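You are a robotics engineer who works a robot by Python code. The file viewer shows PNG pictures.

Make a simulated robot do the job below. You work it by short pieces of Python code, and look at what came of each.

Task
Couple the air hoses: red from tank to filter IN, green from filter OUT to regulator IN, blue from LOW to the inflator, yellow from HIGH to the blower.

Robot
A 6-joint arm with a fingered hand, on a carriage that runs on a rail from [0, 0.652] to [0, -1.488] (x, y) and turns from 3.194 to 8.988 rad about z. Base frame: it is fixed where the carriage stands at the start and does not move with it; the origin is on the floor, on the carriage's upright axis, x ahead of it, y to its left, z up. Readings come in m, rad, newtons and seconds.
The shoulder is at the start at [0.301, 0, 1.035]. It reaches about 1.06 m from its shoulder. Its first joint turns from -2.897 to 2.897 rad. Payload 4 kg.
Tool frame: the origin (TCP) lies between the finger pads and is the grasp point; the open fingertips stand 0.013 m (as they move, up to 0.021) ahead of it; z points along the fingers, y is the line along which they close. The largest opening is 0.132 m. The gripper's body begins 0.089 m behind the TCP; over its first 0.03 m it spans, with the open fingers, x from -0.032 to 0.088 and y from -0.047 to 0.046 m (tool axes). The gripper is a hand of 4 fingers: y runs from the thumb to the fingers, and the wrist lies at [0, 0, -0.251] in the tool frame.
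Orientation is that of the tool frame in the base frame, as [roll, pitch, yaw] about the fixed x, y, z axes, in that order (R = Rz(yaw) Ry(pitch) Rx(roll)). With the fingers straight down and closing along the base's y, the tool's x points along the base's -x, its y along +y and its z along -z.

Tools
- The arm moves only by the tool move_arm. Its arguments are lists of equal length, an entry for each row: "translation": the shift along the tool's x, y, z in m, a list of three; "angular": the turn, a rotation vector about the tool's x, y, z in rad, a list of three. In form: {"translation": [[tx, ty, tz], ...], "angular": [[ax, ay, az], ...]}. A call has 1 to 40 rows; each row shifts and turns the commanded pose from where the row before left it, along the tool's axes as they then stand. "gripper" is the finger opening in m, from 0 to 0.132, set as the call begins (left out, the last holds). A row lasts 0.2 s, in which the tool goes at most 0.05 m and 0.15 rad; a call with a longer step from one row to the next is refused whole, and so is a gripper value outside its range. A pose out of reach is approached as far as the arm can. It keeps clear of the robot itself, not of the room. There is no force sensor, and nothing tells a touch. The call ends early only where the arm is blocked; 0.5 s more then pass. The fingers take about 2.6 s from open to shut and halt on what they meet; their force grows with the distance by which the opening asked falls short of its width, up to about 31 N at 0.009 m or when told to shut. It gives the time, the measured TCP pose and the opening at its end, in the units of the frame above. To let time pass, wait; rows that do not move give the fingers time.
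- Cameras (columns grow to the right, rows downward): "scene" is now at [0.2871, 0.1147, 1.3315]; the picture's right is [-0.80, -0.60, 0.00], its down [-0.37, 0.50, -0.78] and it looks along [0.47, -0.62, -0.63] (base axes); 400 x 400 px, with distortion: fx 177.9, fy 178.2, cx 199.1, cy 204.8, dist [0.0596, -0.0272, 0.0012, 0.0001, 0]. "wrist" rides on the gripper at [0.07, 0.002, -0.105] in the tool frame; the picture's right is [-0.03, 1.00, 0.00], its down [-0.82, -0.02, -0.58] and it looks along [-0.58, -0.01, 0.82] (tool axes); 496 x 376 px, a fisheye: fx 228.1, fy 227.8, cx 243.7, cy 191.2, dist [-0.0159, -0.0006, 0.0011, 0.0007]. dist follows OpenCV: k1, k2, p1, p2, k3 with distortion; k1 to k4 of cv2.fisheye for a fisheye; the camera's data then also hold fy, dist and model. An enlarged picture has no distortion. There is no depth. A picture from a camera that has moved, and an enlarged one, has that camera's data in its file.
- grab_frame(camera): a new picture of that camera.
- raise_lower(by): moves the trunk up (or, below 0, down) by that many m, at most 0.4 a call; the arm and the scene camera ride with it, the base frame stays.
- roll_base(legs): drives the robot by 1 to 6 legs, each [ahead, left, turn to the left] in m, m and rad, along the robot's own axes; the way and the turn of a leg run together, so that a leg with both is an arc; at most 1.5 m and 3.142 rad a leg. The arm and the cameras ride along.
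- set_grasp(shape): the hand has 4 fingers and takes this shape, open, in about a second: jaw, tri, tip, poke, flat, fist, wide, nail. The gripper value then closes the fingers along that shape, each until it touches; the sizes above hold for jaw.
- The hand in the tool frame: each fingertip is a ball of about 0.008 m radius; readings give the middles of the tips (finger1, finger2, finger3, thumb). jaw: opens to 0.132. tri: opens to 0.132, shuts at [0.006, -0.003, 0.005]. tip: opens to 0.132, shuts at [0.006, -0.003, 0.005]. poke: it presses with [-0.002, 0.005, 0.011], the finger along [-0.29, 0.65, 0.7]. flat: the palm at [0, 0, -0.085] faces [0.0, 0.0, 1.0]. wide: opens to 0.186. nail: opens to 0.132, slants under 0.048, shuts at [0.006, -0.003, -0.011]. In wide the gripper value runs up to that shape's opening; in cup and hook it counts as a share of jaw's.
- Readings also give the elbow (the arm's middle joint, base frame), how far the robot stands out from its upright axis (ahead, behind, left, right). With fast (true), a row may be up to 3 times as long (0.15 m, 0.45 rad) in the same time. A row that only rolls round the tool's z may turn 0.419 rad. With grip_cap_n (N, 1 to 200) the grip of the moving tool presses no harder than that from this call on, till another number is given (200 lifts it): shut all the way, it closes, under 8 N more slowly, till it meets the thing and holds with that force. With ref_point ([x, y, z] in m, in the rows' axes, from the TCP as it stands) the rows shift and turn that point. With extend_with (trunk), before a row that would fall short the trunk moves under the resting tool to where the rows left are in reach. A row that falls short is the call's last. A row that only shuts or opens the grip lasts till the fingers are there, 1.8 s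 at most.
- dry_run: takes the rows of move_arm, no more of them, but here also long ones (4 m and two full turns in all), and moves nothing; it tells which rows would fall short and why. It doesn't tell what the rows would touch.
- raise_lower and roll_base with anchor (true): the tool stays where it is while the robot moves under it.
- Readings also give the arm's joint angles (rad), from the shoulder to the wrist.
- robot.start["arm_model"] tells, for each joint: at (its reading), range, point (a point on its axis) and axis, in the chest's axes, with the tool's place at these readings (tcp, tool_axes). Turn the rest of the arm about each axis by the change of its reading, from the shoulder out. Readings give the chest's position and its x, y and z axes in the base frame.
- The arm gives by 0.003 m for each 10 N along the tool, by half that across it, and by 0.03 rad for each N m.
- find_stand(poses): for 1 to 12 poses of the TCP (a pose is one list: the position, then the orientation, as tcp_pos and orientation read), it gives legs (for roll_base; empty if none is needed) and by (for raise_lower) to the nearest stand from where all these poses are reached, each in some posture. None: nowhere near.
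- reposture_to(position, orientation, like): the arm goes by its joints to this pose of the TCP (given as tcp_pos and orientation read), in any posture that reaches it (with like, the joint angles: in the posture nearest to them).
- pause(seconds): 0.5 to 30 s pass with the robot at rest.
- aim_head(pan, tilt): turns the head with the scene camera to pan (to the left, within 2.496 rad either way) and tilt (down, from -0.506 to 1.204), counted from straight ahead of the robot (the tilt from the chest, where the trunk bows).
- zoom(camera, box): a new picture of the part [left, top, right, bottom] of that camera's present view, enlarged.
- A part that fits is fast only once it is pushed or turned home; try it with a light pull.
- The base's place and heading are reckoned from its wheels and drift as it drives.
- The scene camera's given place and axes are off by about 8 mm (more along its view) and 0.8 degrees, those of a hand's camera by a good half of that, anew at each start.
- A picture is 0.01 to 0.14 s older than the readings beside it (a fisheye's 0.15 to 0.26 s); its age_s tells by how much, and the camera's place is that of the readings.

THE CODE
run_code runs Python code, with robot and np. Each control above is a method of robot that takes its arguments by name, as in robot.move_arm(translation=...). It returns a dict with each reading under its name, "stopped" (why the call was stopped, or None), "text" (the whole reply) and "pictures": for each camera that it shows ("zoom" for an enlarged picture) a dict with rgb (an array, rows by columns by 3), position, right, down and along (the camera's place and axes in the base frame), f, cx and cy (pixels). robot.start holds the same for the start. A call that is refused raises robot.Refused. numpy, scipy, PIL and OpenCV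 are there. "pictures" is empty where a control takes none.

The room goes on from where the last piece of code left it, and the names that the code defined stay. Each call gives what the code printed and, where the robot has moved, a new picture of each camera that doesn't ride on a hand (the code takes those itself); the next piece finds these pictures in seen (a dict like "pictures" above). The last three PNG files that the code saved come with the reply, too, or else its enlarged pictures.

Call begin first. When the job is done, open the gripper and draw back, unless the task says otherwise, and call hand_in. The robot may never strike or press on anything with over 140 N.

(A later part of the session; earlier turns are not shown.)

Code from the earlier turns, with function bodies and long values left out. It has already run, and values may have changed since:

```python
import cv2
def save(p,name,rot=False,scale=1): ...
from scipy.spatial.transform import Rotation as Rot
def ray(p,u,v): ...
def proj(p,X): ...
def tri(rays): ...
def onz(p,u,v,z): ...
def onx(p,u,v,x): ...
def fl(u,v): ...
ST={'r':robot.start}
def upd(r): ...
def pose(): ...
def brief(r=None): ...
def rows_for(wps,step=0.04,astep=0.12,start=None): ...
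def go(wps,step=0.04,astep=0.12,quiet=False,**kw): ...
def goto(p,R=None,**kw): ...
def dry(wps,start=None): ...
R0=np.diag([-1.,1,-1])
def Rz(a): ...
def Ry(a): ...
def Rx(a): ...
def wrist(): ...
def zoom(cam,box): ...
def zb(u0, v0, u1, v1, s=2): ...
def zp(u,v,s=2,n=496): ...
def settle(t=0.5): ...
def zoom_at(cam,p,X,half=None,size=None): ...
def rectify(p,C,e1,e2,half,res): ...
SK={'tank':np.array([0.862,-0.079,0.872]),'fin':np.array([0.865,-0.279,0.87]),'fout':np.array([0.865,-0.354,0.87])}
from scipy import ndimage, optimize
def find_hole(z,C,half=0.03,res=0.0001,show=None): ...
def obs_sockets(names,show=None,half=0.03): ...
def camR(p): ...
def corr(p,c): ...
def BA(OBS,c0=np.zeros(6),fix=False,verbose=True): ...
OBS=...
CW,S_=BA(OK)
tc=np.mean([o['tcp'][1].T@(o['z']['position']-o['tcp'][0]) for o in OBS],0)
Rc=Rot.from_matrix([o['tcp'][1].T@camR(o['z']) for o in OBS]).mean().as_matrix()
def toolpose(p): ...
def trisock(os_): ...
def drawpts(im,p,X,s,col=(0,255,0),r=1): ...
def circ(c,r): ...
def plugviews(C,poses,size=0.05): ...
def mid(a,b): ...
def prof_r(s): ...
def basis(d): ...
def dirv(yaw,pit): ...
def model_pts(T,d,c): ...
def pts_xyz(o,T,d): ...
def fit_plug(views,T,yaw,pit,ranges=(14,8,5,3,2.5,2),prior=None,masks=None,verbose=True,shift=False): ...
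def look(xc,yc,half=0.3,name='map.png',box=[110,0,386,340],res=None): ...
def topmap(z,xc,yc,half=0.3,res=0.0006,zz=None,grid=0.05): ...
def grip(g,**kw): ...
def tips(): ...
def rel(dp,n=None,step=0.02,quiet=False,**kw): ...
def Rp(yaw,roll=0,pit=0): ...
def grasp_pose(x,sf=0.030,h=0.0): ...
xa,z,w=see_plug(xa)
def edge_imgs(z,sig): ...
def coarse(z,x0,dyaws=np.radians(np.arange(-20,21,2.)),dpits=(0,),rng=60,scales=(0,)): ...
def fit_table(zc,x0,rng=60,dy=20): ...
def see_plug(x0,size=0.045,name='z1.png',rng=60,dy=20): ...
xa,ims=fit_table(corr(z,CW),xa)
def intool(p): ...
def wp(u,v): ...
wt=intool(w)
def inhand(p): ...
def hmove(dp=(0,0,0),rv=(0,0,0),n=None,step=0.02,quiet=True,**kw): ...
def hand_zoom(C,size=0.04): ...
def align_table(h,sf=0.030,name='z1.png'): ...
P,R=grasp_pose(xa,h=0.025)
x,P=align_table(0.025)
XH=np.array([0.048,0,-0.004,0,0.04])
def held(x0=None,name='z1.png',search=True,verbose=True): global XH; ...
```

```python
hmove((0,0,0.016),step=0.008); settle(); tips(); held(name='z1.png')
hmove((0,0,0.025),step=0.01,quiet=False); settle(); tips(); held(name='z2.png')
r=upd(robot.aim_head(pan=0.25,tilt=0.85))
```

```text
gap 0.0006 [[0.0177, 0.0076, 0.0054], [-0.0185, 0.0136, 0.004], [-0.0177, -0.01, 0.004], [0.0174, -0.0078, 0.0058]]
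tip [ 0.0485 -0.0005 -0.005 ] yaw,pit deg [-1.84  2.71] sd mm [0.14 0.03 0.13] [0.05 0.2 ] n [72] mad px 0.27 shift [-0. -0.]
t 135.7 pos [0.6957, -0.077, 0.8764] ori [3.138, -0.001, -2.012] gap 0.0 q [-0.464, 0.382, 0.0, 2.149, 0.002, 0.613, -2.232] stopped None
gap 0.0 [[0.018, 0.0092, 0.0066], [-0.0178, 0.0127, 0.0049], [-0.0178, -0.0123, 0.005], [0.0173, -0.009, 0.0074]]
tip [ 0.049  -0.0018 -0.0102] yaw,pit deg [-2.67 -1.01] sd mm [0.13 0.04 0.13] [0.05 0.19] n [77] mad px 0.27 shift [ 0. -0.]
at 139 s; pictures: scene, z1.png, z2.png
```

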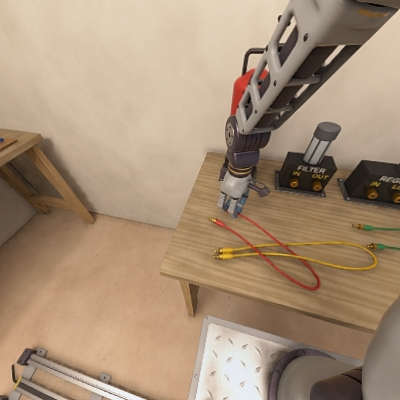

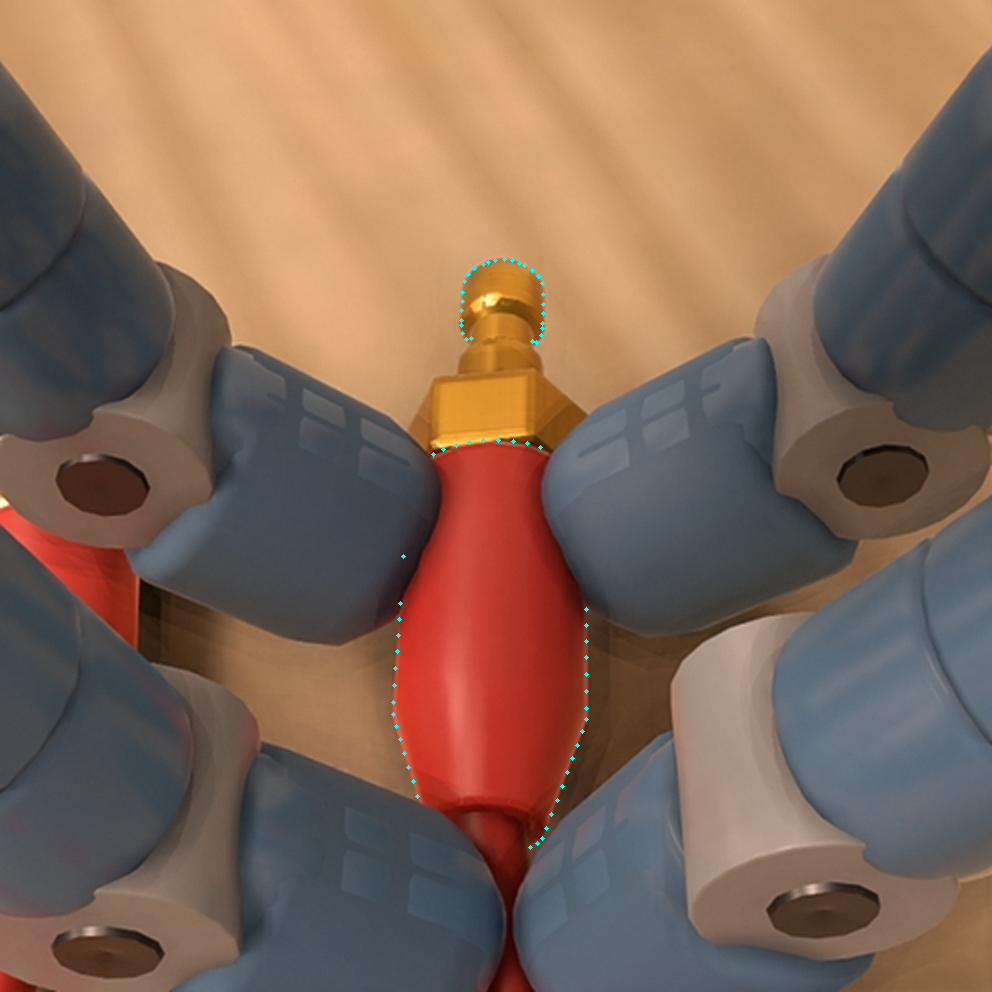

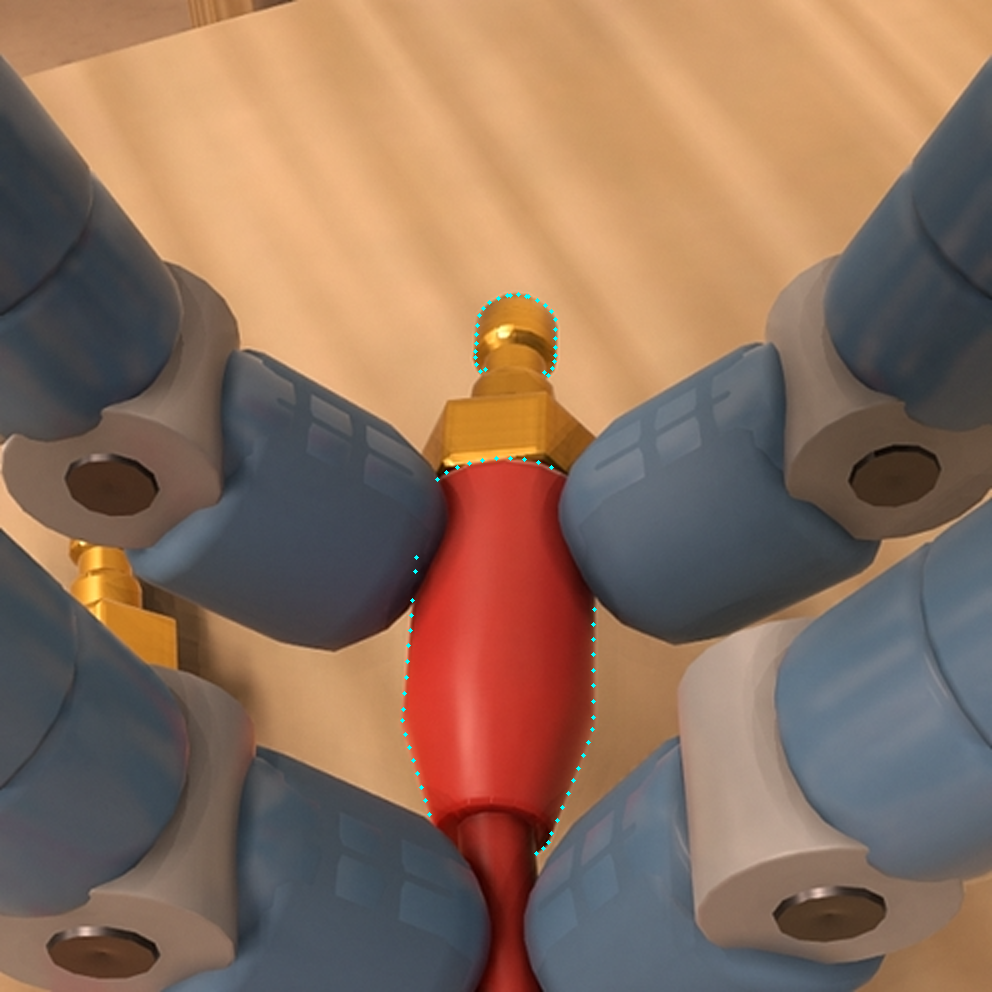

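```python
z_a,w=hand_zoom((0.02,0,-0.005),size=0.04)
hmove((0,0,-0.035),step=0.012,quiet=False); tips()
z_b,w=hand_zoom((0.02,0,-0.005),size=0.04)
grip(0.026); settle(); tips()
z_c,w=hand_zoom((0.02,0,-0.005),size=0.04)
save(np.hstack([z['rgb'][::-1,::-1] for z in (z_a,z_b,z_c)]),'z1.png')
for z in (z_a,z_b): fit_plug([inhand(z)],XH[:3],XH[3],XH[4],ranges=(8,5,4,3,2.5,2))
```

```text
t 139.7 pos [0.6948, -0.077, 0.8458] ori [3.14, 0.004, -2.01] gap 0.0 q [-0.464, 0.443, 0.0, 2.169, 0.009, 0.527, -2.238] stopped None
gap 0.0 [[0.018, 0.0092, 0.0066], [-0.0174, 0.0109, 0.0034], [-0.0184, -0.008, 0.003], [0.0183, -0.0083, 0.006]]
gap 0.0263 [[0.0182, 0.0212, 0.0049], [-0.0173, 0.0203, 0.0051], [-0.0182, -0.0214, 0.0054], [0.0176, -0.0208, 0.0055]]
tip [ 0.0468 -0.0023  0.0006] yaw,pit deg [-3.25  9.94] sd mm [0.14 0.28 0.86] [0.35 1.71] n [34] mad px 0.4 shift [ 0. -0.]
tip [ 0.0494 -0.0013 -0.0176] yaw,pit deg [-2.53 -5.67] sd mm [0.36 0.11 1.49] [0.13 1.87] n [37] mad px 0.17 shift [ 0. -0.]
at 142 s; pictures: scene, z1.png
```

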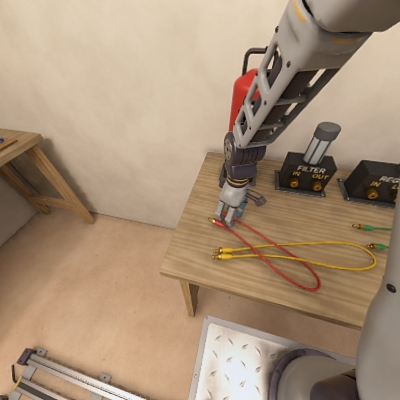

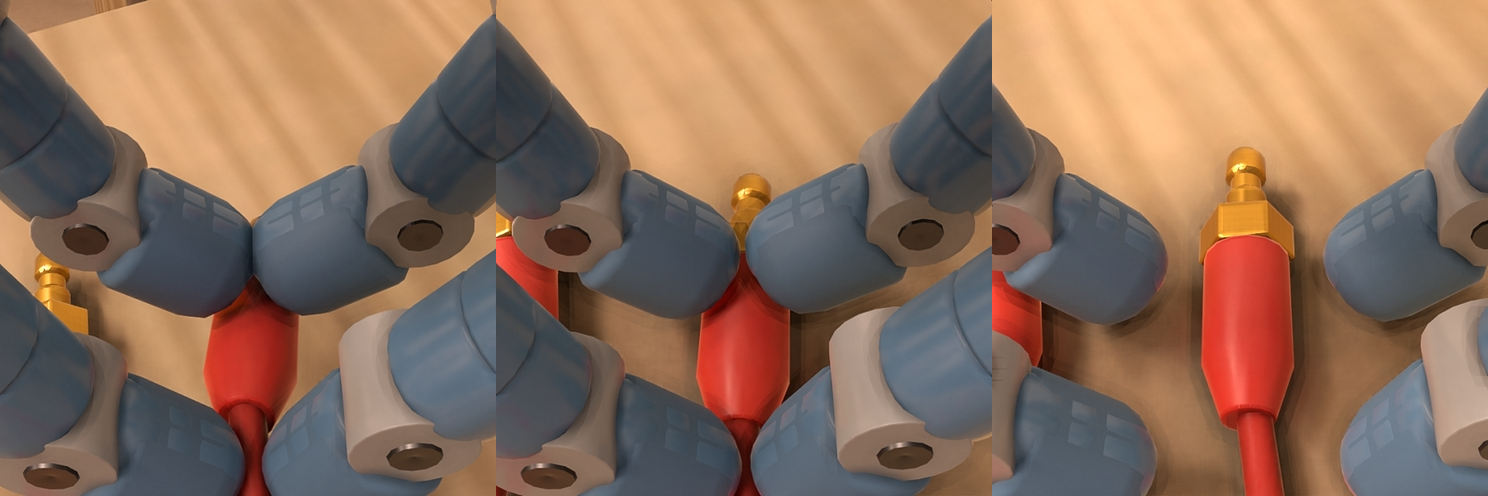

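```python
hmove((0,0,0.06))
goto((0.62,-0.10,1.0),Rp(0.1))
upd(robot.set_grasp(shape='nail')); grip(0.026); settle(); tips()
sc=robot.grab_frame(camera='scene')['pictures']['scene']
p,R=pose()
z1_=zoom_at('scene',sc,p+[0,0,0.03],half=34)
z,w=hand_zoom((0.0,0,0.01),size=0.06)
grip(0.0); settle(); tips()
z2_=zoom_at('scene',sc,p+[0,0,0.03],half=34)
zz,w=hand_zoom((0.0,0,0.01),size=0.06)
save(np.hstack([z1_['rgb'],z2_['rgb']]),'z1.png',False,1.5)
save(np.hstack([z['rgb'][::-1,::-1],zz['rgb'][::-1,::-1]]),'z2.png',False,1.5)
```

```text
t 146.2 pos [0.6189, -0.1007, 0.9978] ori [3.141, -0.003, -3.046] gap 0.0263 q [-0.504, 0.026, 0.0, 2.238, 0.0, 0.881, -1.155] stopped None
gap 0.0248 [[0.0175, 0.0204, -0.0113], [-0.018, 0.0211, -0.0105], [-0.0177, -0.0219, -0.0108], [0.0172, -0.0214, -0.0114]]
gap 0.0001 [[0.0179, 0.0034, -0.011], [-0.0178, 0.0053, -0.0111], [-0.0173, -0.0048, -0.0114], [0.018, -0.007, -0.0111]]
at 153 s; pictures: scene, z1.png, z2.png
```

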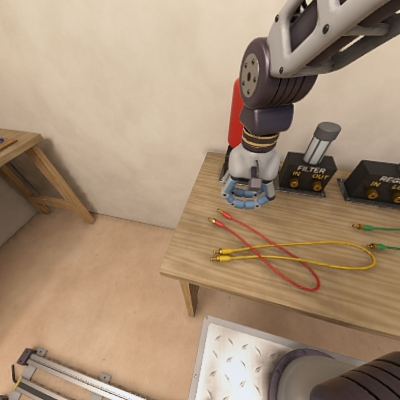

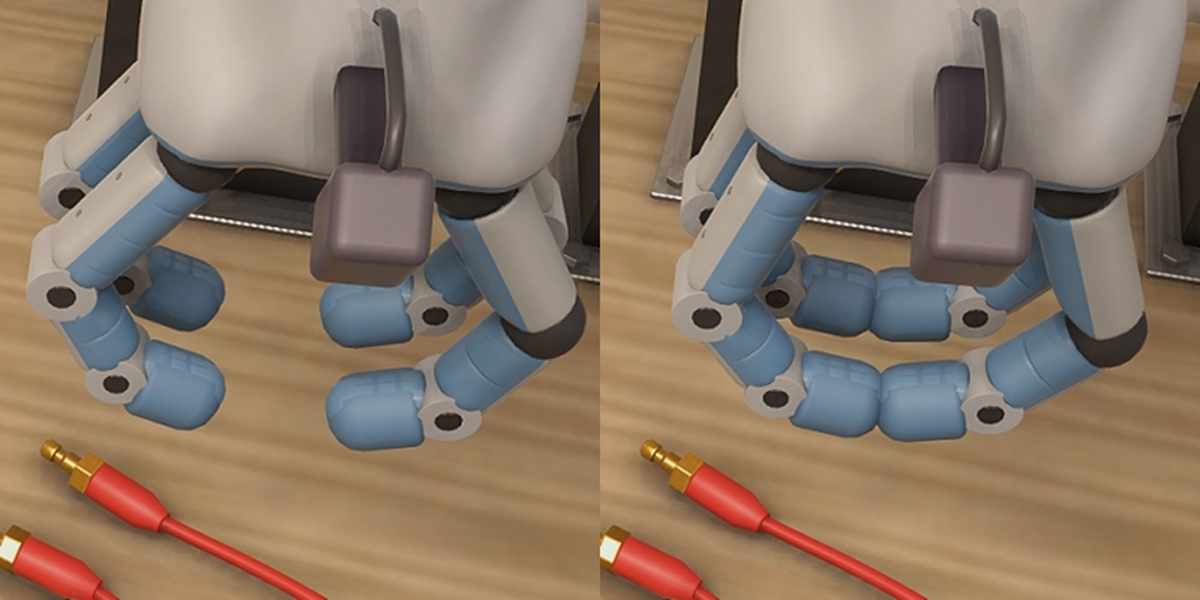

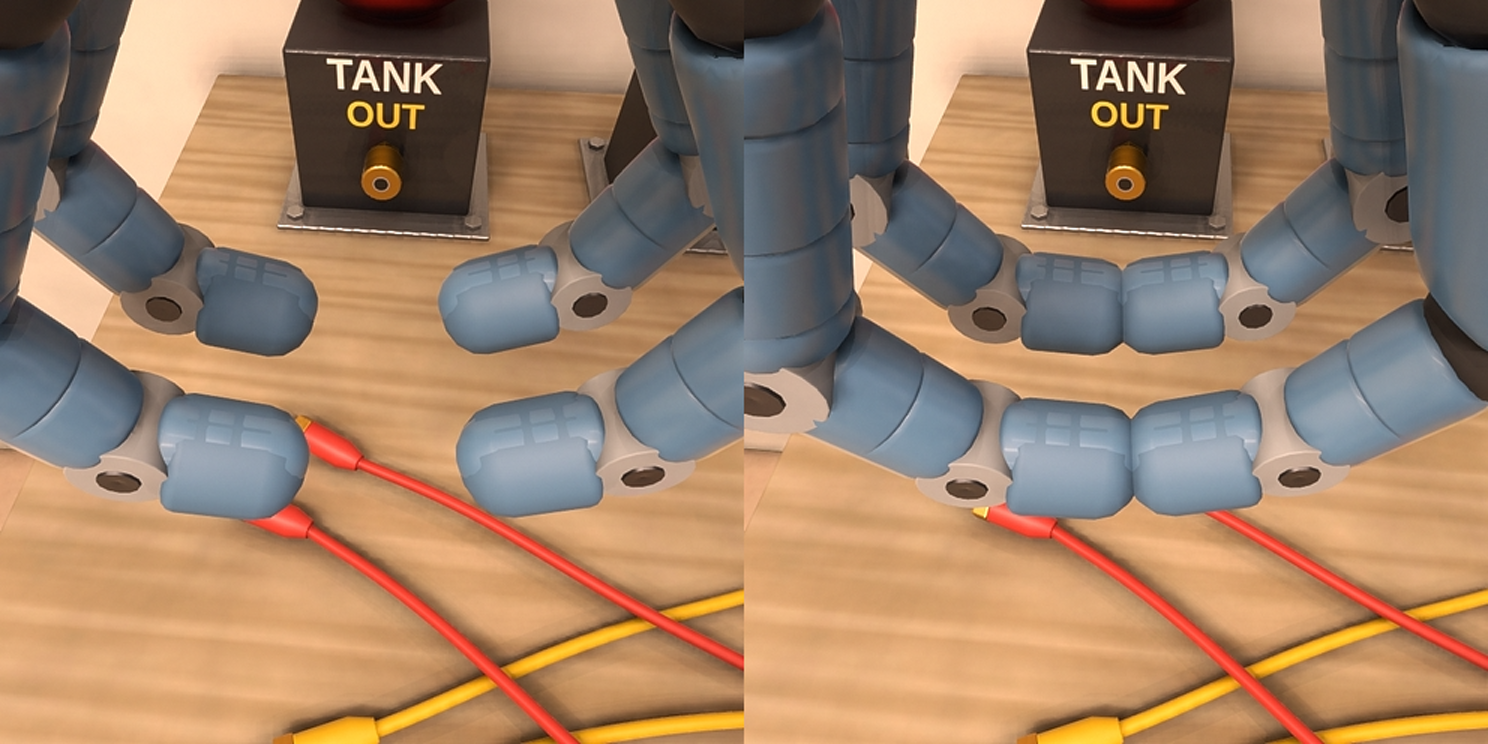

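```python
upd(robot.set_grasp(shape='jaw'))
P,R=grasp_pose(xa,h=0.025)
go([(P+[0,0,0.05],R),(P,R)],gripper=0.024)
x,P=align_table(0.025); print(P)
dz=x[2]-0.037*np.sin(x[4])+0.005
hmove((P[0],P[1],dz-0.0005),(0,0,x[3]),step=0.008,quiet=False); settle(); tips()
w=wrist(); HB=[int(round(v)) for v in (lambda uv:[uv[0]-66,uv[1]-66,uv[0]+66,uv[1]+66])(proj(inhand(w),np.array([0.02,0,-0.005])))]
def snap():
    z=zoom('wrist',HB); z['t']=ST['r']['clock']; z['tips']=np.array(ST['r']['fingertips']); z['tcp']=pose(); return z
S=[snap()]
grip(0.0,grip_cap_n=6); settle(0.8); S.append(snap())
hmove((0,0,0.012),step=0.006); settle(); S.append(snap())
for i in range(5):
    settle(3); S.append(snap())
def fmask(z):
    hsv=cv2.cvtColor(z['rgb'],cv2.COLOR_RGB2HSV)
    fm=(hsv[...,0]>90)&(hsv[...,0]<125)&(hsv[...,1]<135)&(hsv[...,1]>25)
    return ndimage.binary_dilation(ndimage.binary_opening(fm,iterations=3),iterations=5)
hmove((0,0,-0.010),step=0.006); grip(0.026); settle()
def analyse(S,x=np.array([0.048,0,-0.004,0,0.04]),name='z1.png'):
    out=[]
    for z in S:
        zh=inhand(z)
        x,sc=coarse(zh,x,rng=24,dyaws=np.radians(np.arange(-6,7,2.)),dpits=np.radians([-9,-6,-3,0,3,6,9]))
        x,ims=fit_plug([zh],x[:3],x[3],x[4],ranges=(5,4,3,2.5,2),masks=[fmask(z)],verbose=False)
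        d=dirv(x[3],x[4]); s=(x[0]-0.018)/d[0]
        t=z['tips']
        print('t',z['t'],'tip',x[:3]*1000,'yaw/pit',np.degrees(x[3:]).round(1),'at front pair s,y,z',np.round([s*1000,*((x[:3]-s*d)[1:]*1000)],1),'gaps f/r',np.round([(t[1,1]-t[2,1])*1000-16,(t[0,1]-t[3,1])*1000-16],1),'z',(t[:,2]*1000).round(1),'tcpz',z['tcp'][0][2])
        out.append(cv2.resize(ims[0][::-1,::-1],(372,372),interpolation=cv2.INTER_AREA))
    while len(out)%4: out.append(out[0]*0)
    save(np.vstack([np.hstack(out[i:i+4]) for i in range(0,len(out),4)]),name)
analyse(S)
```

```text
t 156.2 pos [0.6952, -0.0752, 0.8601] ori [-3.141, 0.0, -2.009] gap 0.0232 q [-0.469, 0.414, 0.0, 2.162, -0.002, 0.567, -2.225] stopped None
tip [ 0.0521 -0.0036 -0.0292] yaw,pit deg [-1.    2.32] sd mm [0.11 0.03 0.12] [0.04 0.17] n [99] mad px 0.25 shift [ 0. -0.]
[ 0.0041 -0.0028 -0.0292]
t 158.0 pos [0.6995, -0.0732, 0.8347] ori [-3.141, -0.004, -2.028] gap 0.0242 q [-0.469, 0.475, 0.0, 2.154, -0.002, 0.515, -2.206] stopped None
gap 0.0242 [[0.0182, 0.0196, 0.0048], [-0.018, 0.0195, 0.004], [-0.0179, -0.0191, 0.0045], [0.0182, -0.0197, 0.0052]]
t 158.5 tip [46.9273  0.8171 -3.8171] yaw/pit [-0.   2.1] at front pair s,y,z [28.9  0.8 -4.9] gaps f/r [22.6 23.3] z [4.8 4.  4.5 5.2] tcpz 0.8347
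t 160.8 tip [46.3195 -2.7071 -1.3766] yaw/pit [-4.4  5.6] at front pair s,y,z [28.5 -0.6 -4.2] gaps f/r [11.8  4.5] z [6.  4.6 5.6 6.9] tcpz 0.8361
t 162.3 tip [46.7837 -2.8146 -4.749 ] yaw/pit [-5.   3.3] at front pair s,y,z [28.9 -0.3 -6.4] gaps f/r [12.6  2.4] z [6.  5.6 5.6 6.9] tcpz 0.8465
t 165.4 tip [ 45.1528  -3.5942 -19.5185] yaw/pit [ -6.  -11.6] at front pair s,y,z [ 27.9  -0.7 -13.9] gaps f/r [4.4 2.4] z [6.  3.6 4.  6.9] tcpz 0.8468
t 168.6 tip [ 45.1338  -3.5073 -19.5456] yaw/pit [ -5.8 -11.7] at front pair s,y,z [ 27.9  -0.7 -13.9] gaps f/r [4.4 2.4] z [6.  3.6 4.  6.9] tcpz 0.8468
t 171.7 tip [ 43.3027  -2.8718 -24.2524] yaw/pit [ -5.2 -18.6] at front pair s,y,z [ 26.8  -0.6 -15.7] gaps f/r [4.4 2.4] z [6.  3.6 4.  6.9] tcpz 0.8468
t 174.8 tip [ 40.2939  -2.8834 -29.7902] yaw/pit [ -5.7 -26.6] at front pair s,y,z [ 25.1  -0.7 -18.6] gaps f/r [4.4 2.4] z [6.  3.6 4.  6.9] tcpz 0.8468
t 178.0 tip [ 35.0697  -2.0637 -34.841 ] yaw/pit [ -5.  -35.3] at front pair s,y,z [ 21.   -0.6 -22.7] gaps f/r [4.4 2.4] z [6.  3.6 4.  6.9] tcpz 0.8468
at 181 s; pictures: scene, z1.png
```

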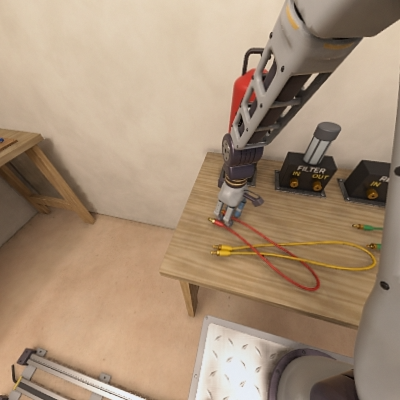

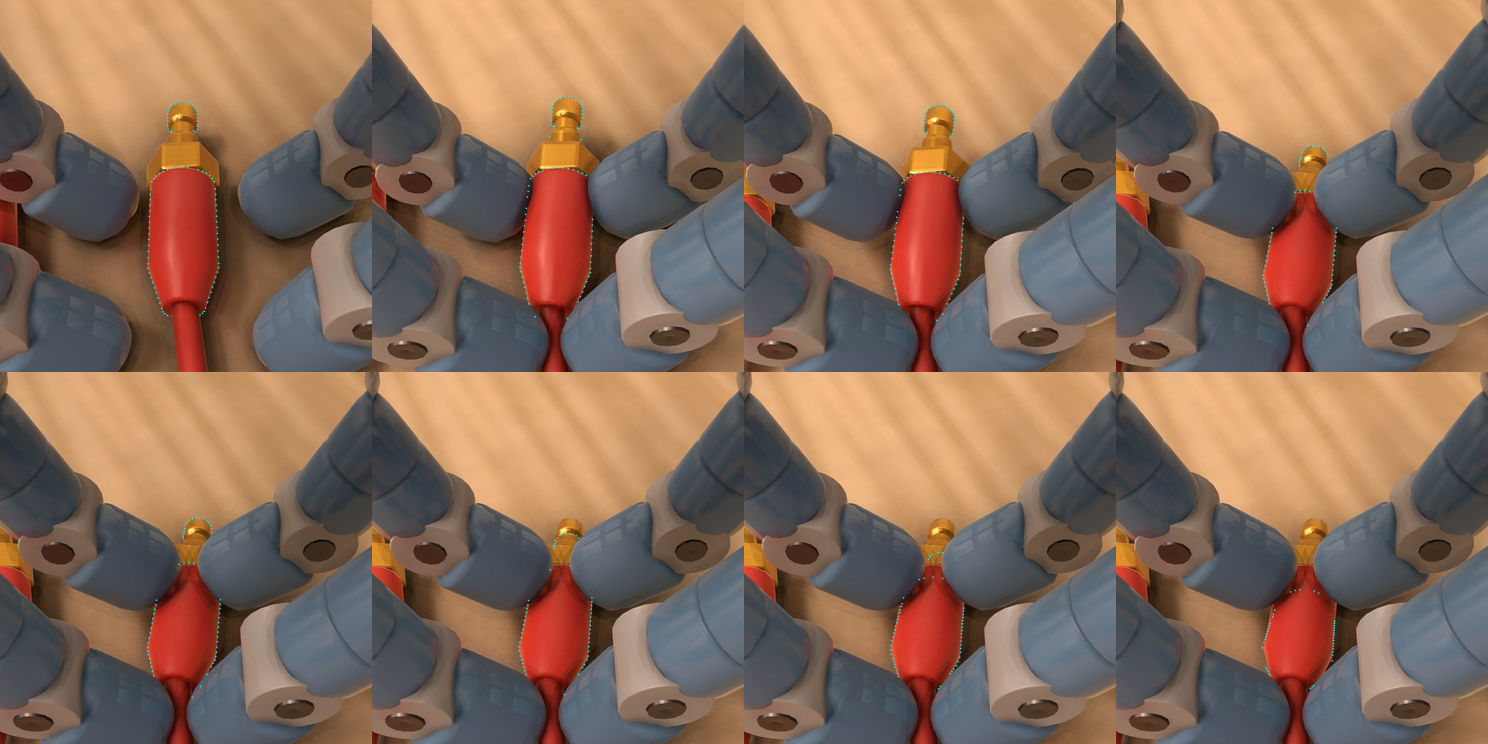

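```python
p,R=pose(); print(p)
goto([p[0],p[1],0.8355],R)
grip(0.0,grip_cap_n=6); settle(0.5)
goto((0.745,-0.135,0.838),Rp(np.radians(45)),step=0.015,astep=0.08)
rel((0,0,-0.002),quiet=True)
grip(0.028); settle()
hmove((0,0,0.03))
xa=np.array([0.745+0.048*0.707,-0.135+0.048*0.707,0.831,np.radians(45),0.04])
xa,z,w=see_plug(xa)
save(w,'w.png',True,2)
```

```text
[ 0.6989 -0.0737  0.8366]
t 181.7 pos [0.6978, -0.0714, 0.8352] ori [3.142, -0.001, -2.027] gap 0.0259 q [-0.473, 0.471, 0.0, 2.157, -0.002, 0.515, -2.203] stopped None
t 185.7 pos [0.7475, -0.1359, 0.8379] ori [3.141, 0.007, -2.359] gap 0.0005 q [-0.302, 0.496, 0.0, 2.101, 0.01, 0.539, -2.056] stopped None
coarse [ 0.7807 -0.1022  0.8315  0.7505  0.04  ] 6.257860059562038
tip [ 0.7818 -0.1017  0.8298] yaw,pit deg [42.16  2.25] sd mm [0.09 0.08 0.14] [0.05 0.19] n [102] mad px 0.24 shift [-0. -0.]
at 189 s; pictures: scene, z1.png, w.png
```

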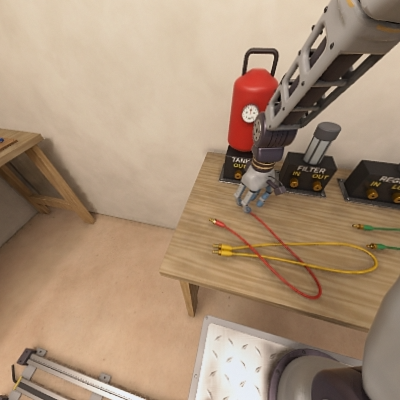

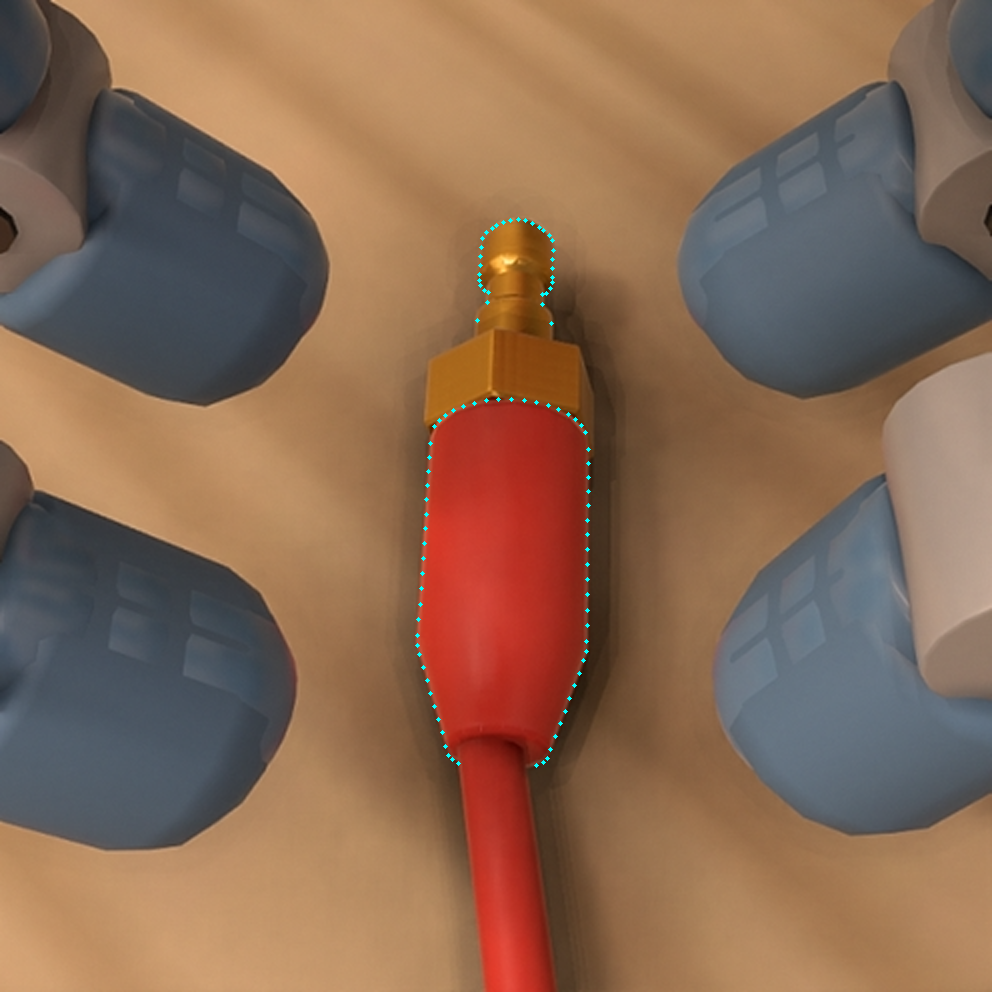

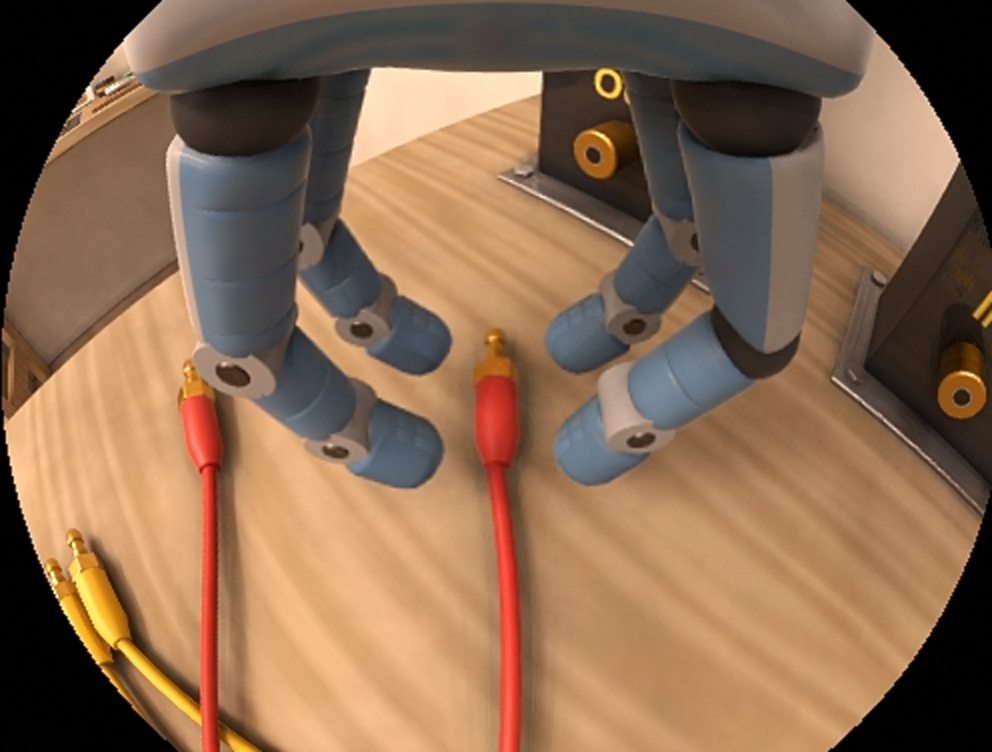

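```python
upd(robot.set_grasp(shape='nail')); grip(0.028); settle()
P,R=grasp_pose(xa); P[2]=0.845
goto(P,R)
x,P=align_table(0.010); print(P,ST['r']['tcp_pos'])
hmove((P[0],P[1],0),(0,0,x[3]))
hmove((0,0,-0.020),step=0.007,quiet=False); settle(); tips()
S=[snap()]
for i in range(5):
    hmove((0,0,-0.002),quiet=True); settle(); print(ST['r']['tcp_pos']); tips(); S.append(snap())
    if i>=2 and S[-2]['tcp'][0][2]-S[-1]['tcp'][0][2]<0.001: break
analyse(S,np.array([0.048,0,0.006,0,0.04]))
```

```text
t 194.0 pos [0.7444, -0.1351, 0.8435] ori [-3.139, -0.003, -2.402] gap 0.0296 q [-0.309, 0.485, 0.0, 2.093, -0.005, 0.567, -1.991] stopped None
tip [ 0.0497  0.0001 -0.0127] yaw,pit deg [-0.99  2.33] sd mm [0.11 0.03 0.12] [0.04 0.17] n [95] mad px 0.24 shift [-0. -0.]
[ 0.0017  0.0009 -0.0127] [0.7443, -0.1351, 0.8435]
t 196.2 pos [0.7474, -0.1333, 0.8242] ori [-3.14, -0.001, -2.425] gap 0.0296 q [-0.311, 0.525, 0.0, 2.094, -0.005, 0.525, -1.967] stopped None
gap 0.0296 [[0.0179, 0.0219, -0.0108], [-0.0178, 0.0222, -0.0112], [-0.0175, -0.022, -0.0111], [0.0179, -0.0224, -0.0111]]
[0.747, -0.1331, 0.8231]
gap 0.0296 [[0.0179, 0.0219, -0.0108], [-0.0178, 0.0222, -0.0112], [-0.0175, -0.022, -0.0111], [0.0179, -0.0224, -0.0111]]
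[0.7461, -0.1345, 0.8205]
gap 0.0296 [[0.0179, 0.0219, -0.0108], [-0.0178, 0.0222, -0.0112], [-0.0175, -0.022, -0.0111], [0.0179, -0.0224, -0.0111]]
[0.7455, -0.1335, 0.8182]
gap 0.0296 [[0.0179, 0.0219, -0.0108], [-0.0178, 0.0222, -0.0112], [-0.0175, -0.022, -0.0111], [0.0179, -0.0224, -0.0111]]
[0.7454, -0.1326, 0.8182]
gap 0.0296 [[0.0179, 0.0219, -0.0108], [-0.0178, 0.0222, -0.0112], [-0.0175, -0.022, -0.0111], [0.0179, -0.0224, -0.0111]]
t 196.7 tip [47.863   0.8595  6.7201] yaw/pit [0.3 2.1] at front pair s,y,z [29.9  0.7  5.6] gaps f/r [28.2 28.3] z [-10.8 -11.2 -11.1 -11.1] tcpz 0.8245
t 197.6 tip [47.9293  0.8083  8.7273] yaw/pit [0.3 2. ] at front pair s,y,z [29.9  0.7  7.7] gaps f/r [28.2 28.3] z [-10.8 -11.2 -11.1 -11.1] tcpz 0.8231
t 198.6 tip [47.9487  0.8382 10.6587] yaw/pit [0.3 2. ] at front pair s,y,z [30.   0.7  9.6] gaps f/r [28.2 28.3] z [-10.8 -11.2 -11.1 -11.1] tcpz 0.8205
t 199.7 tip [48.8446  0.4287 13.0561] yaw/pit [0.3 1.9] at front pair s,y,z [30.9  0.3 12. ] gaps f/r [28.2 28.3] z [-10.8 -11.2 -11.1 -11.1] tcpz 0.8182
t 200.7 tip [48.8198  0.3957 13.8546] yaw/pit [0.3 1.8] at front pair s,y,z [30.8  0.2 12.9] gaps f/r [28.2 28.3] z [-10.8 -11.2 -11.1 -11.1] tcpz 0.8182
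at 201 s; pictures: scene, z1.png
```

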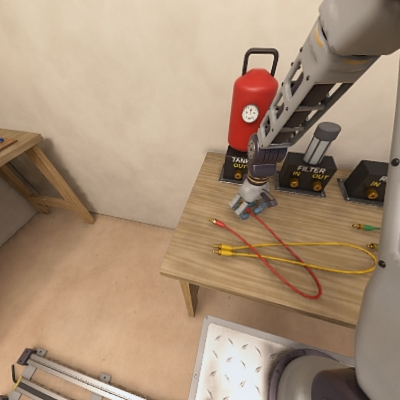

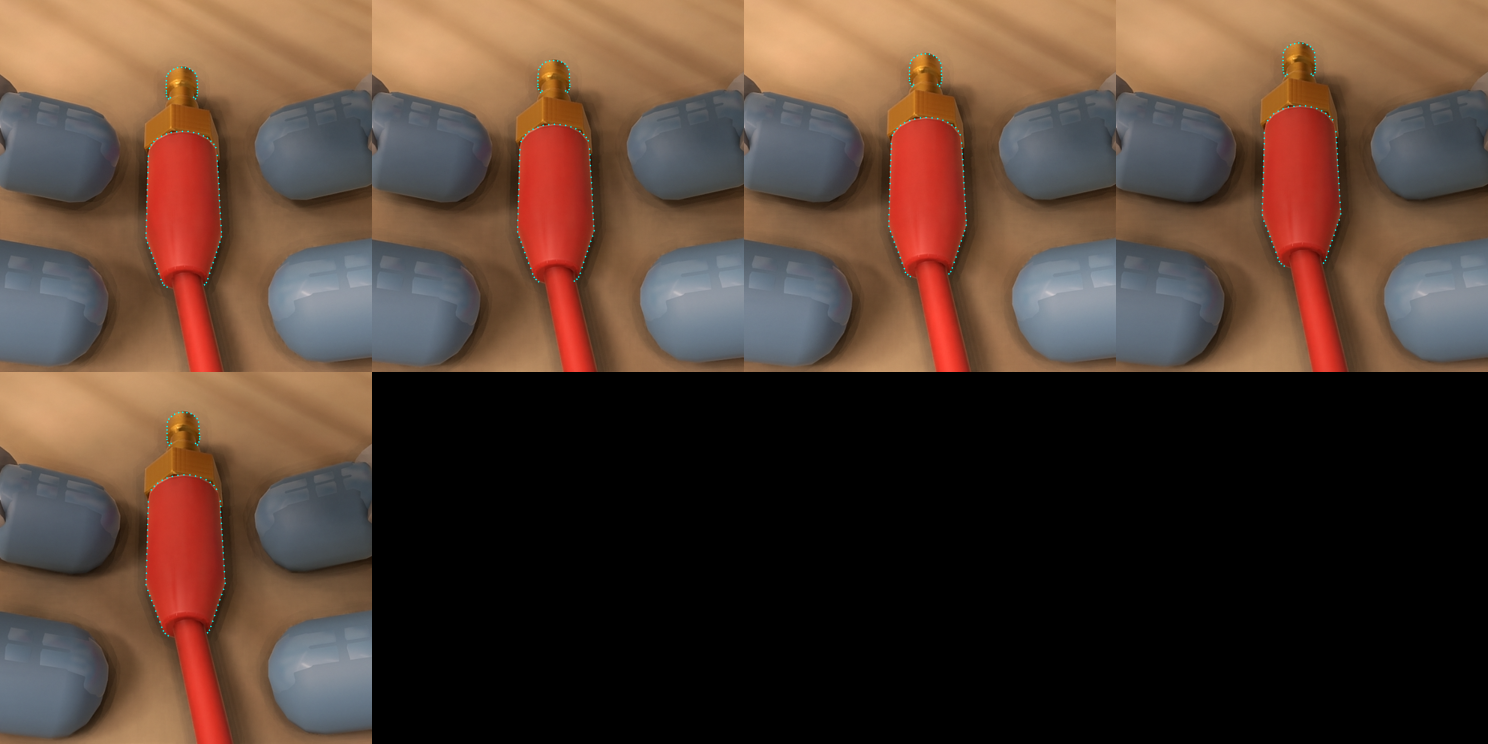

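```python
S=[]
grip(0.0,grip_cap_n=5); settle(0.8); S.append(snap())
hmove((0,0,0.014),step=0.007); settle(); S.append(snap())
for i in range(6):
    settle(3); S.append(snap())
hmove((0,0,-0.012),step=0.007); settle(); 
analyse(S,np.array([0.048,0,0.013,0,0.04]))
```

```text
t 202.5 tip [49.3979 -0.6421 13.9445] yaw/pit [0.3 3.1] at front pair s,y,z [31.4 -0.8 12.2] gaps f/r [11.6  1.5] z [-10.6 -10.6 -11.5 -10.5] tcpz 0.8181
t 203.9 tip [49.4585 -0.3893 14.068 ] yaw/pit [0.8 2.5] at front pair s,y,z [31.5 -0.9 12.7] gaps f/r [9.8 2.2] z [-10.5 -10.5 -11.5 -10. ] tcpz 0.8313
t 207.1 tip [49.447  -0.3603 14.0227] yaw/pit [0.9 2.4] at front pair s,y,z [31.5 -0.8 12.7] gaps f/r [9.8 2.2] z [-10.5 -10.5 -11.5 -10. ] tcpz 0.8313
t 210.1 tip [49.4785 -0.3553 13.9559] yaw/pit [0.9 2.3] at front pair s,y,z [31.5 -0.8 12.7] gaps f/r [9.8 2.2] z [-10.5 -10.5 -11.5 -10. ] tcpz 0.8313
t 213.2 tip [49.5401 -0.3293 13.8518] yaw/pit [0.9 2.3] at front pair s,y,z [31.6 -0.9 12.6] gaps f/r [9.8 2.2] z [-10.5 -10.5 -11.5 -10. ] tcpz 0.8313
t 216.3 tip [49.4445 -0.3218 13.8756] yaw/pit [1.  2.2] at front pair s,y,z [31.5 -0.8 12.7] gaps f/r [9.8 2.2] z [-10.5 -10.5 -11.5 -10. ] tcpz 0.8313
t 219.4 tip [49.4871 -0.329  13.8182] yaw/pit [0.9 2.2] at front pair s,y,z [31.5 -0.9 12.6] gaps f/r [9.8 2.2] z [-10.5 -10.5 -11.5 -10. ] tcpz 0.8313
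t 222.6 tip [49.4746 -0.3238 13.7634] yaw/pit [0.9 2.1] at front pair s,y,z [31.5 -0.8 12.6] gaps f/r [9.8 2.2] z [-10.5 -10.5 -11.5 -10. ] tcpz 0.8313
at 224 s; pictures: scene, z1.png
```

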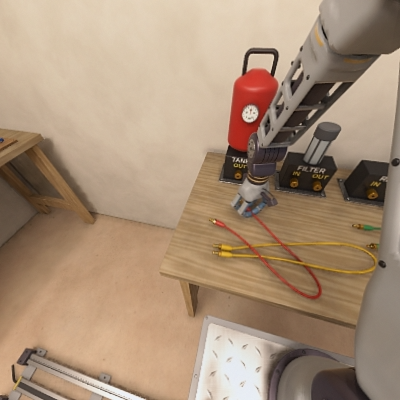

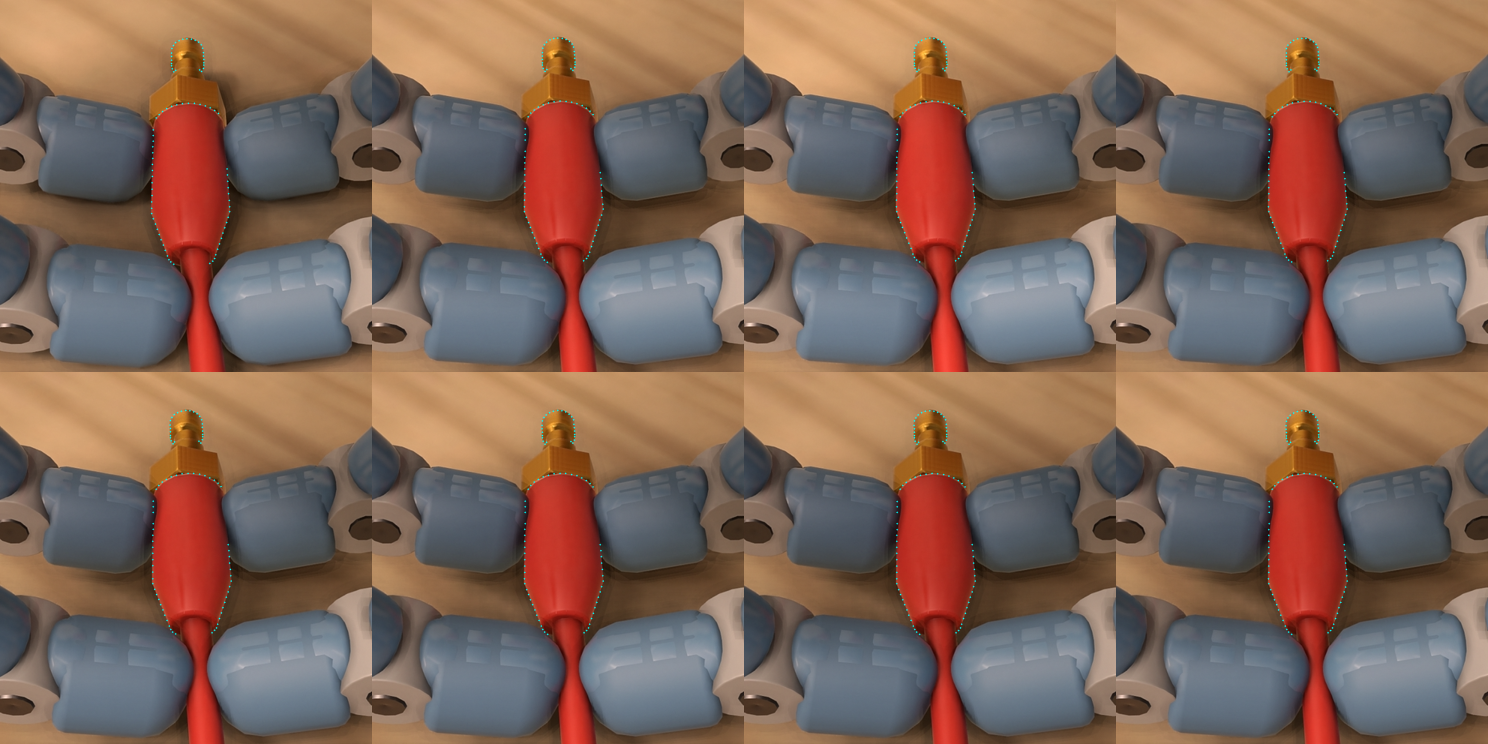

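```python
S=[]
hmove((0,0,0.008),step=0.007); settle(); S.append(snap())
grip(0.0,grip_cap_n=12); settle(1); S.append(snap())
settle(3); S.append(snap())
settle(3); S.append(snap())
grip(0.0,grip_cap_n=25); settle(1); S.append(snap())
settle(3); S.append(snap())
settle(3); S.append(snap())
grip(0.0,grip_cap_n=8); settle(1); S.append(snap())
analyse(S,np.array([0.048,0,0.013,0,0.04]))
```

```text
t 225.8 tip [49.4806 -0.3115 13.7368] yaw/pit [1.  2.1] at front pair s,y,z [31.5 -0.8 12.6] gaps f/r [9.8 2.2] z [-10.5 -10.5 -11.5 -10. ] tcpz 0.8277
t 227.4 tip [49.4531 -0.457  14.8852] yaw/pit [1.1 3.4] at front pair s,y,z [31.5 -1.  13. ] gaps f/r [8.2 1.3] z [-10.5 -12.3 -10.7  -9.8] tcpz 0.8278
t 230.5 tip [49.4264 -0.414  14.8982] yaw/pit [1.2 3.5] at front pair s,y,z [31.5 -1.  13. ] gaps f/r [8.2 1.3] z [-10.5 -12.3 -10.7  -9.8] tcpz 0.8278
t 233.6 tip [49.4405 -0.437  14.8423] yaw/pit [1.1 3.5] at front pair s,y,z [31.5 -1.  12.9] gaps f/r [8.2 1.3] z [-10.5 -12.3 -10.7  -9.8] tcpz 0.8277
t 235.4 tip [49.4559 -0.8211 15.5059] yaw/pit [1.  3.8] at front pair s,y,z [31.5 -1.4 13.4] gaps f/r [ 8.2 -0.1] z [-11.2 -12.3 -10.7  -9.9] tcpz 0.8275
t 238.4 tip [49.4621 -0.8137 15.509 ] yaw/pit [1.1 3.8] at front pair s,y,z [31.5 -1.4 13.4] gaps f/r [ 8.2 -0.1] z [-11.2 -12.3 -10.7  -9.9] tcpz 0.8275
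t 241.4 tip [49.4439 -0.82   15.5164] yaw/pit [1.  3.8] at front pair s,y,z [31.5 -1.4 13.4] gaps f/r [ 8.2 -0.1] z [-11.2 -12.3 -10.7  -9.9] tcpz 0.8275
t 243.1 tip [49.3886 -0.8515 13.8366] yaw/pit [1.1 3. ] at front pair s,y,z [31.4 -1.4 12.2] gaps f/r [10.   0.4] z [-10.  -10.6 -10.6 -10.3] tcpz 0.8277
at 243 s; pictures: scene, z1.png
```

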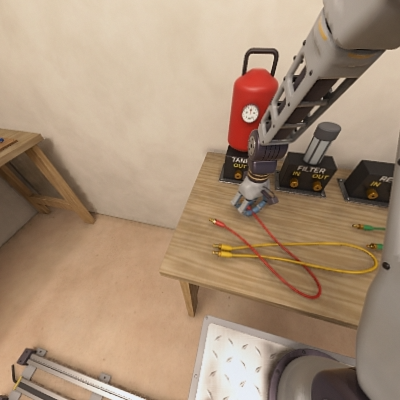

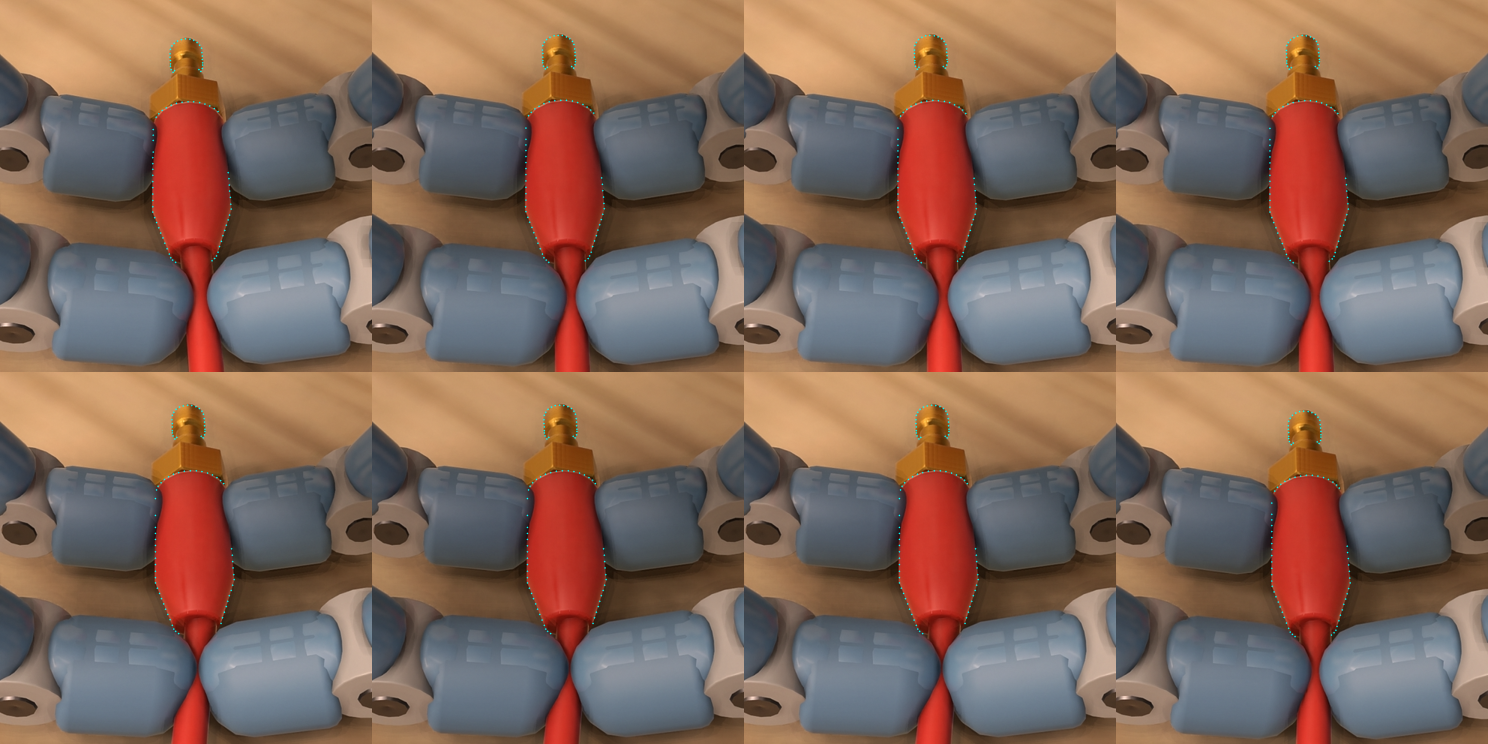

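```python
rr=[]
for o in OBS:
    zc=corr(o['z'],CW); oo,d=ray(o['z'],*o['uv']); dist_as=(o['C'][0]-oo[0])/d[0]
    rr.append(o['rad']*np.linalg.norm(SK[o['name']]-zc['position'])/dist_as)
print(np.round(np.array(rr)*1000,3)); RH=float(np.median(rr)); print(RH)
def rot_between(a,b):
    v=np.cross(a,b); s=np.linalg.norm(v)
    return np.eye(3) if s<1e-9 else Rot.from_rotvec(v/s*np.arctan2(s,a@b)).as_matrix()
def pose_for_tip(tipw,xh,roll=0.0,axis=np.array([1.,0,0])):
    H=Rx(roll)@rot_between(dirv(xh[3],xh[4]),axis)
    return np.array(tipw)-H@xh[:3], H@R0
def held(search=True,name=None,z=None,verbose=True):
    global XH
    z=z or zoom('wrist',HB); zh=inhand(z); x=XH
    if search: x,sc=coarse(zh,x,rng=24,dyaws=np.radians(np.arange(-6,7,2.)),dpits=np.radians([-6,-3,0,3,6]))
    x,ims=fit_plug([zh],x[:3],x[3],x[4],ranges=(5,4,3,2.5,2),masks=[fmask(z)],verbose=verbose)
    if name: save(ims[0],name,True)
    XH=x; return x
def socket_in_hand(k,show=None,half=0.018):
    "bore centre in the hand frame, by its bearing and its size"
    w=wrist(); z=zoom_at('wrist',corr(w,CW),SK[k],half=40); zc=corr(z,CW); C=SK[k].copy()
    for it in range(2):
        uv,rad,rms,sc=find_hole(zc,C,half=half if it==0 else 0.014,show=show if it else None)
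        oo,d=ray(zc,*uv); t=(C[0]-oo[0])/d[0]; Xp=oo+d*t
        C=oo+d*t*RH/rad
    p,R=toolpose(w); H=R@R0
    print(k,'world by size',C,'rms',round(rms*1000,3),'| tool',p,'hand rot deg',np.degrees(Rot.from_matrix(H).as_rotvec()).round(2))
    return H.T@(C-p),H,C
grip(0.0,grip_cap_n=20); settle(0.6)
XH=np.array([0.0494,-0.0008,0.015,0.018,0.06]); held()
hmove((0,0,0.024),step=0.008)
P,R=pose_for_tip(SK['fin']-[0.025,0,0],XH)
go([((0.75,-0.2,0.865),Rp(0.35)),(P-[0.02,0,0],R),(P,R)],step=0.02,astep=0.08); settle()
held(name='z1.png')
sh=[]; Sh,H,C=socket_in_hand('fin',sh)
print('bore - tip (world axes) mm',H@(Sh-XH[:3])*1000,'plug dir',H@dirv(XH[3],XH[4]))
save(wrist(),'w.png',True,2); save(sh[0],'z2.png')
```

```text
[4.532 4.536 4.555 4.563 4.526 4.521 4.538 4.523 4.529 4.543 4.555 4.55  4.552 4.545 4.562 4.563 4.529 4.539 4.54  4.544 4.501 4.504]
0.004539446557038657
tip [ 0.0494 -0.0004  0.0149] yaw,pit deg [1.36 3.46] sd mm [0.11 0.03 0.09] [0.04 0.14] n [82] mad px 0.24 shift [ 0. -0.]
t 249.7 pos [0.7939, -0.2787, 0.8592] ori [-3.141, -0.061, 3.117] gap 0.004 q [0.007, 0.524, 0.0, 1.96, 0.002, 0.719, -1.548] stopped None
tip [ 0.0496 -0.0004  0.015 ] yaw,pit deg [1.5  4.22] sd mm [0.13 0.04 0.1 ] [0.05 0.15] n [74] mad px 0.29 shift [-0. -0.]
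fin world by size [ 0.8666 -0.2818  0.871 ] rms 0.062 | tool [ 0.7928 -0.28    0.8582] hand rot deg [-0.02  3.53 -1.39]
bore - tip (world axes) mm [23.4353 -0.1927  0.9367] plug dir [0.9999 0.0019 0.0121]
at 252 s; pictures: scene, z1.png, w.png, z2.png
```

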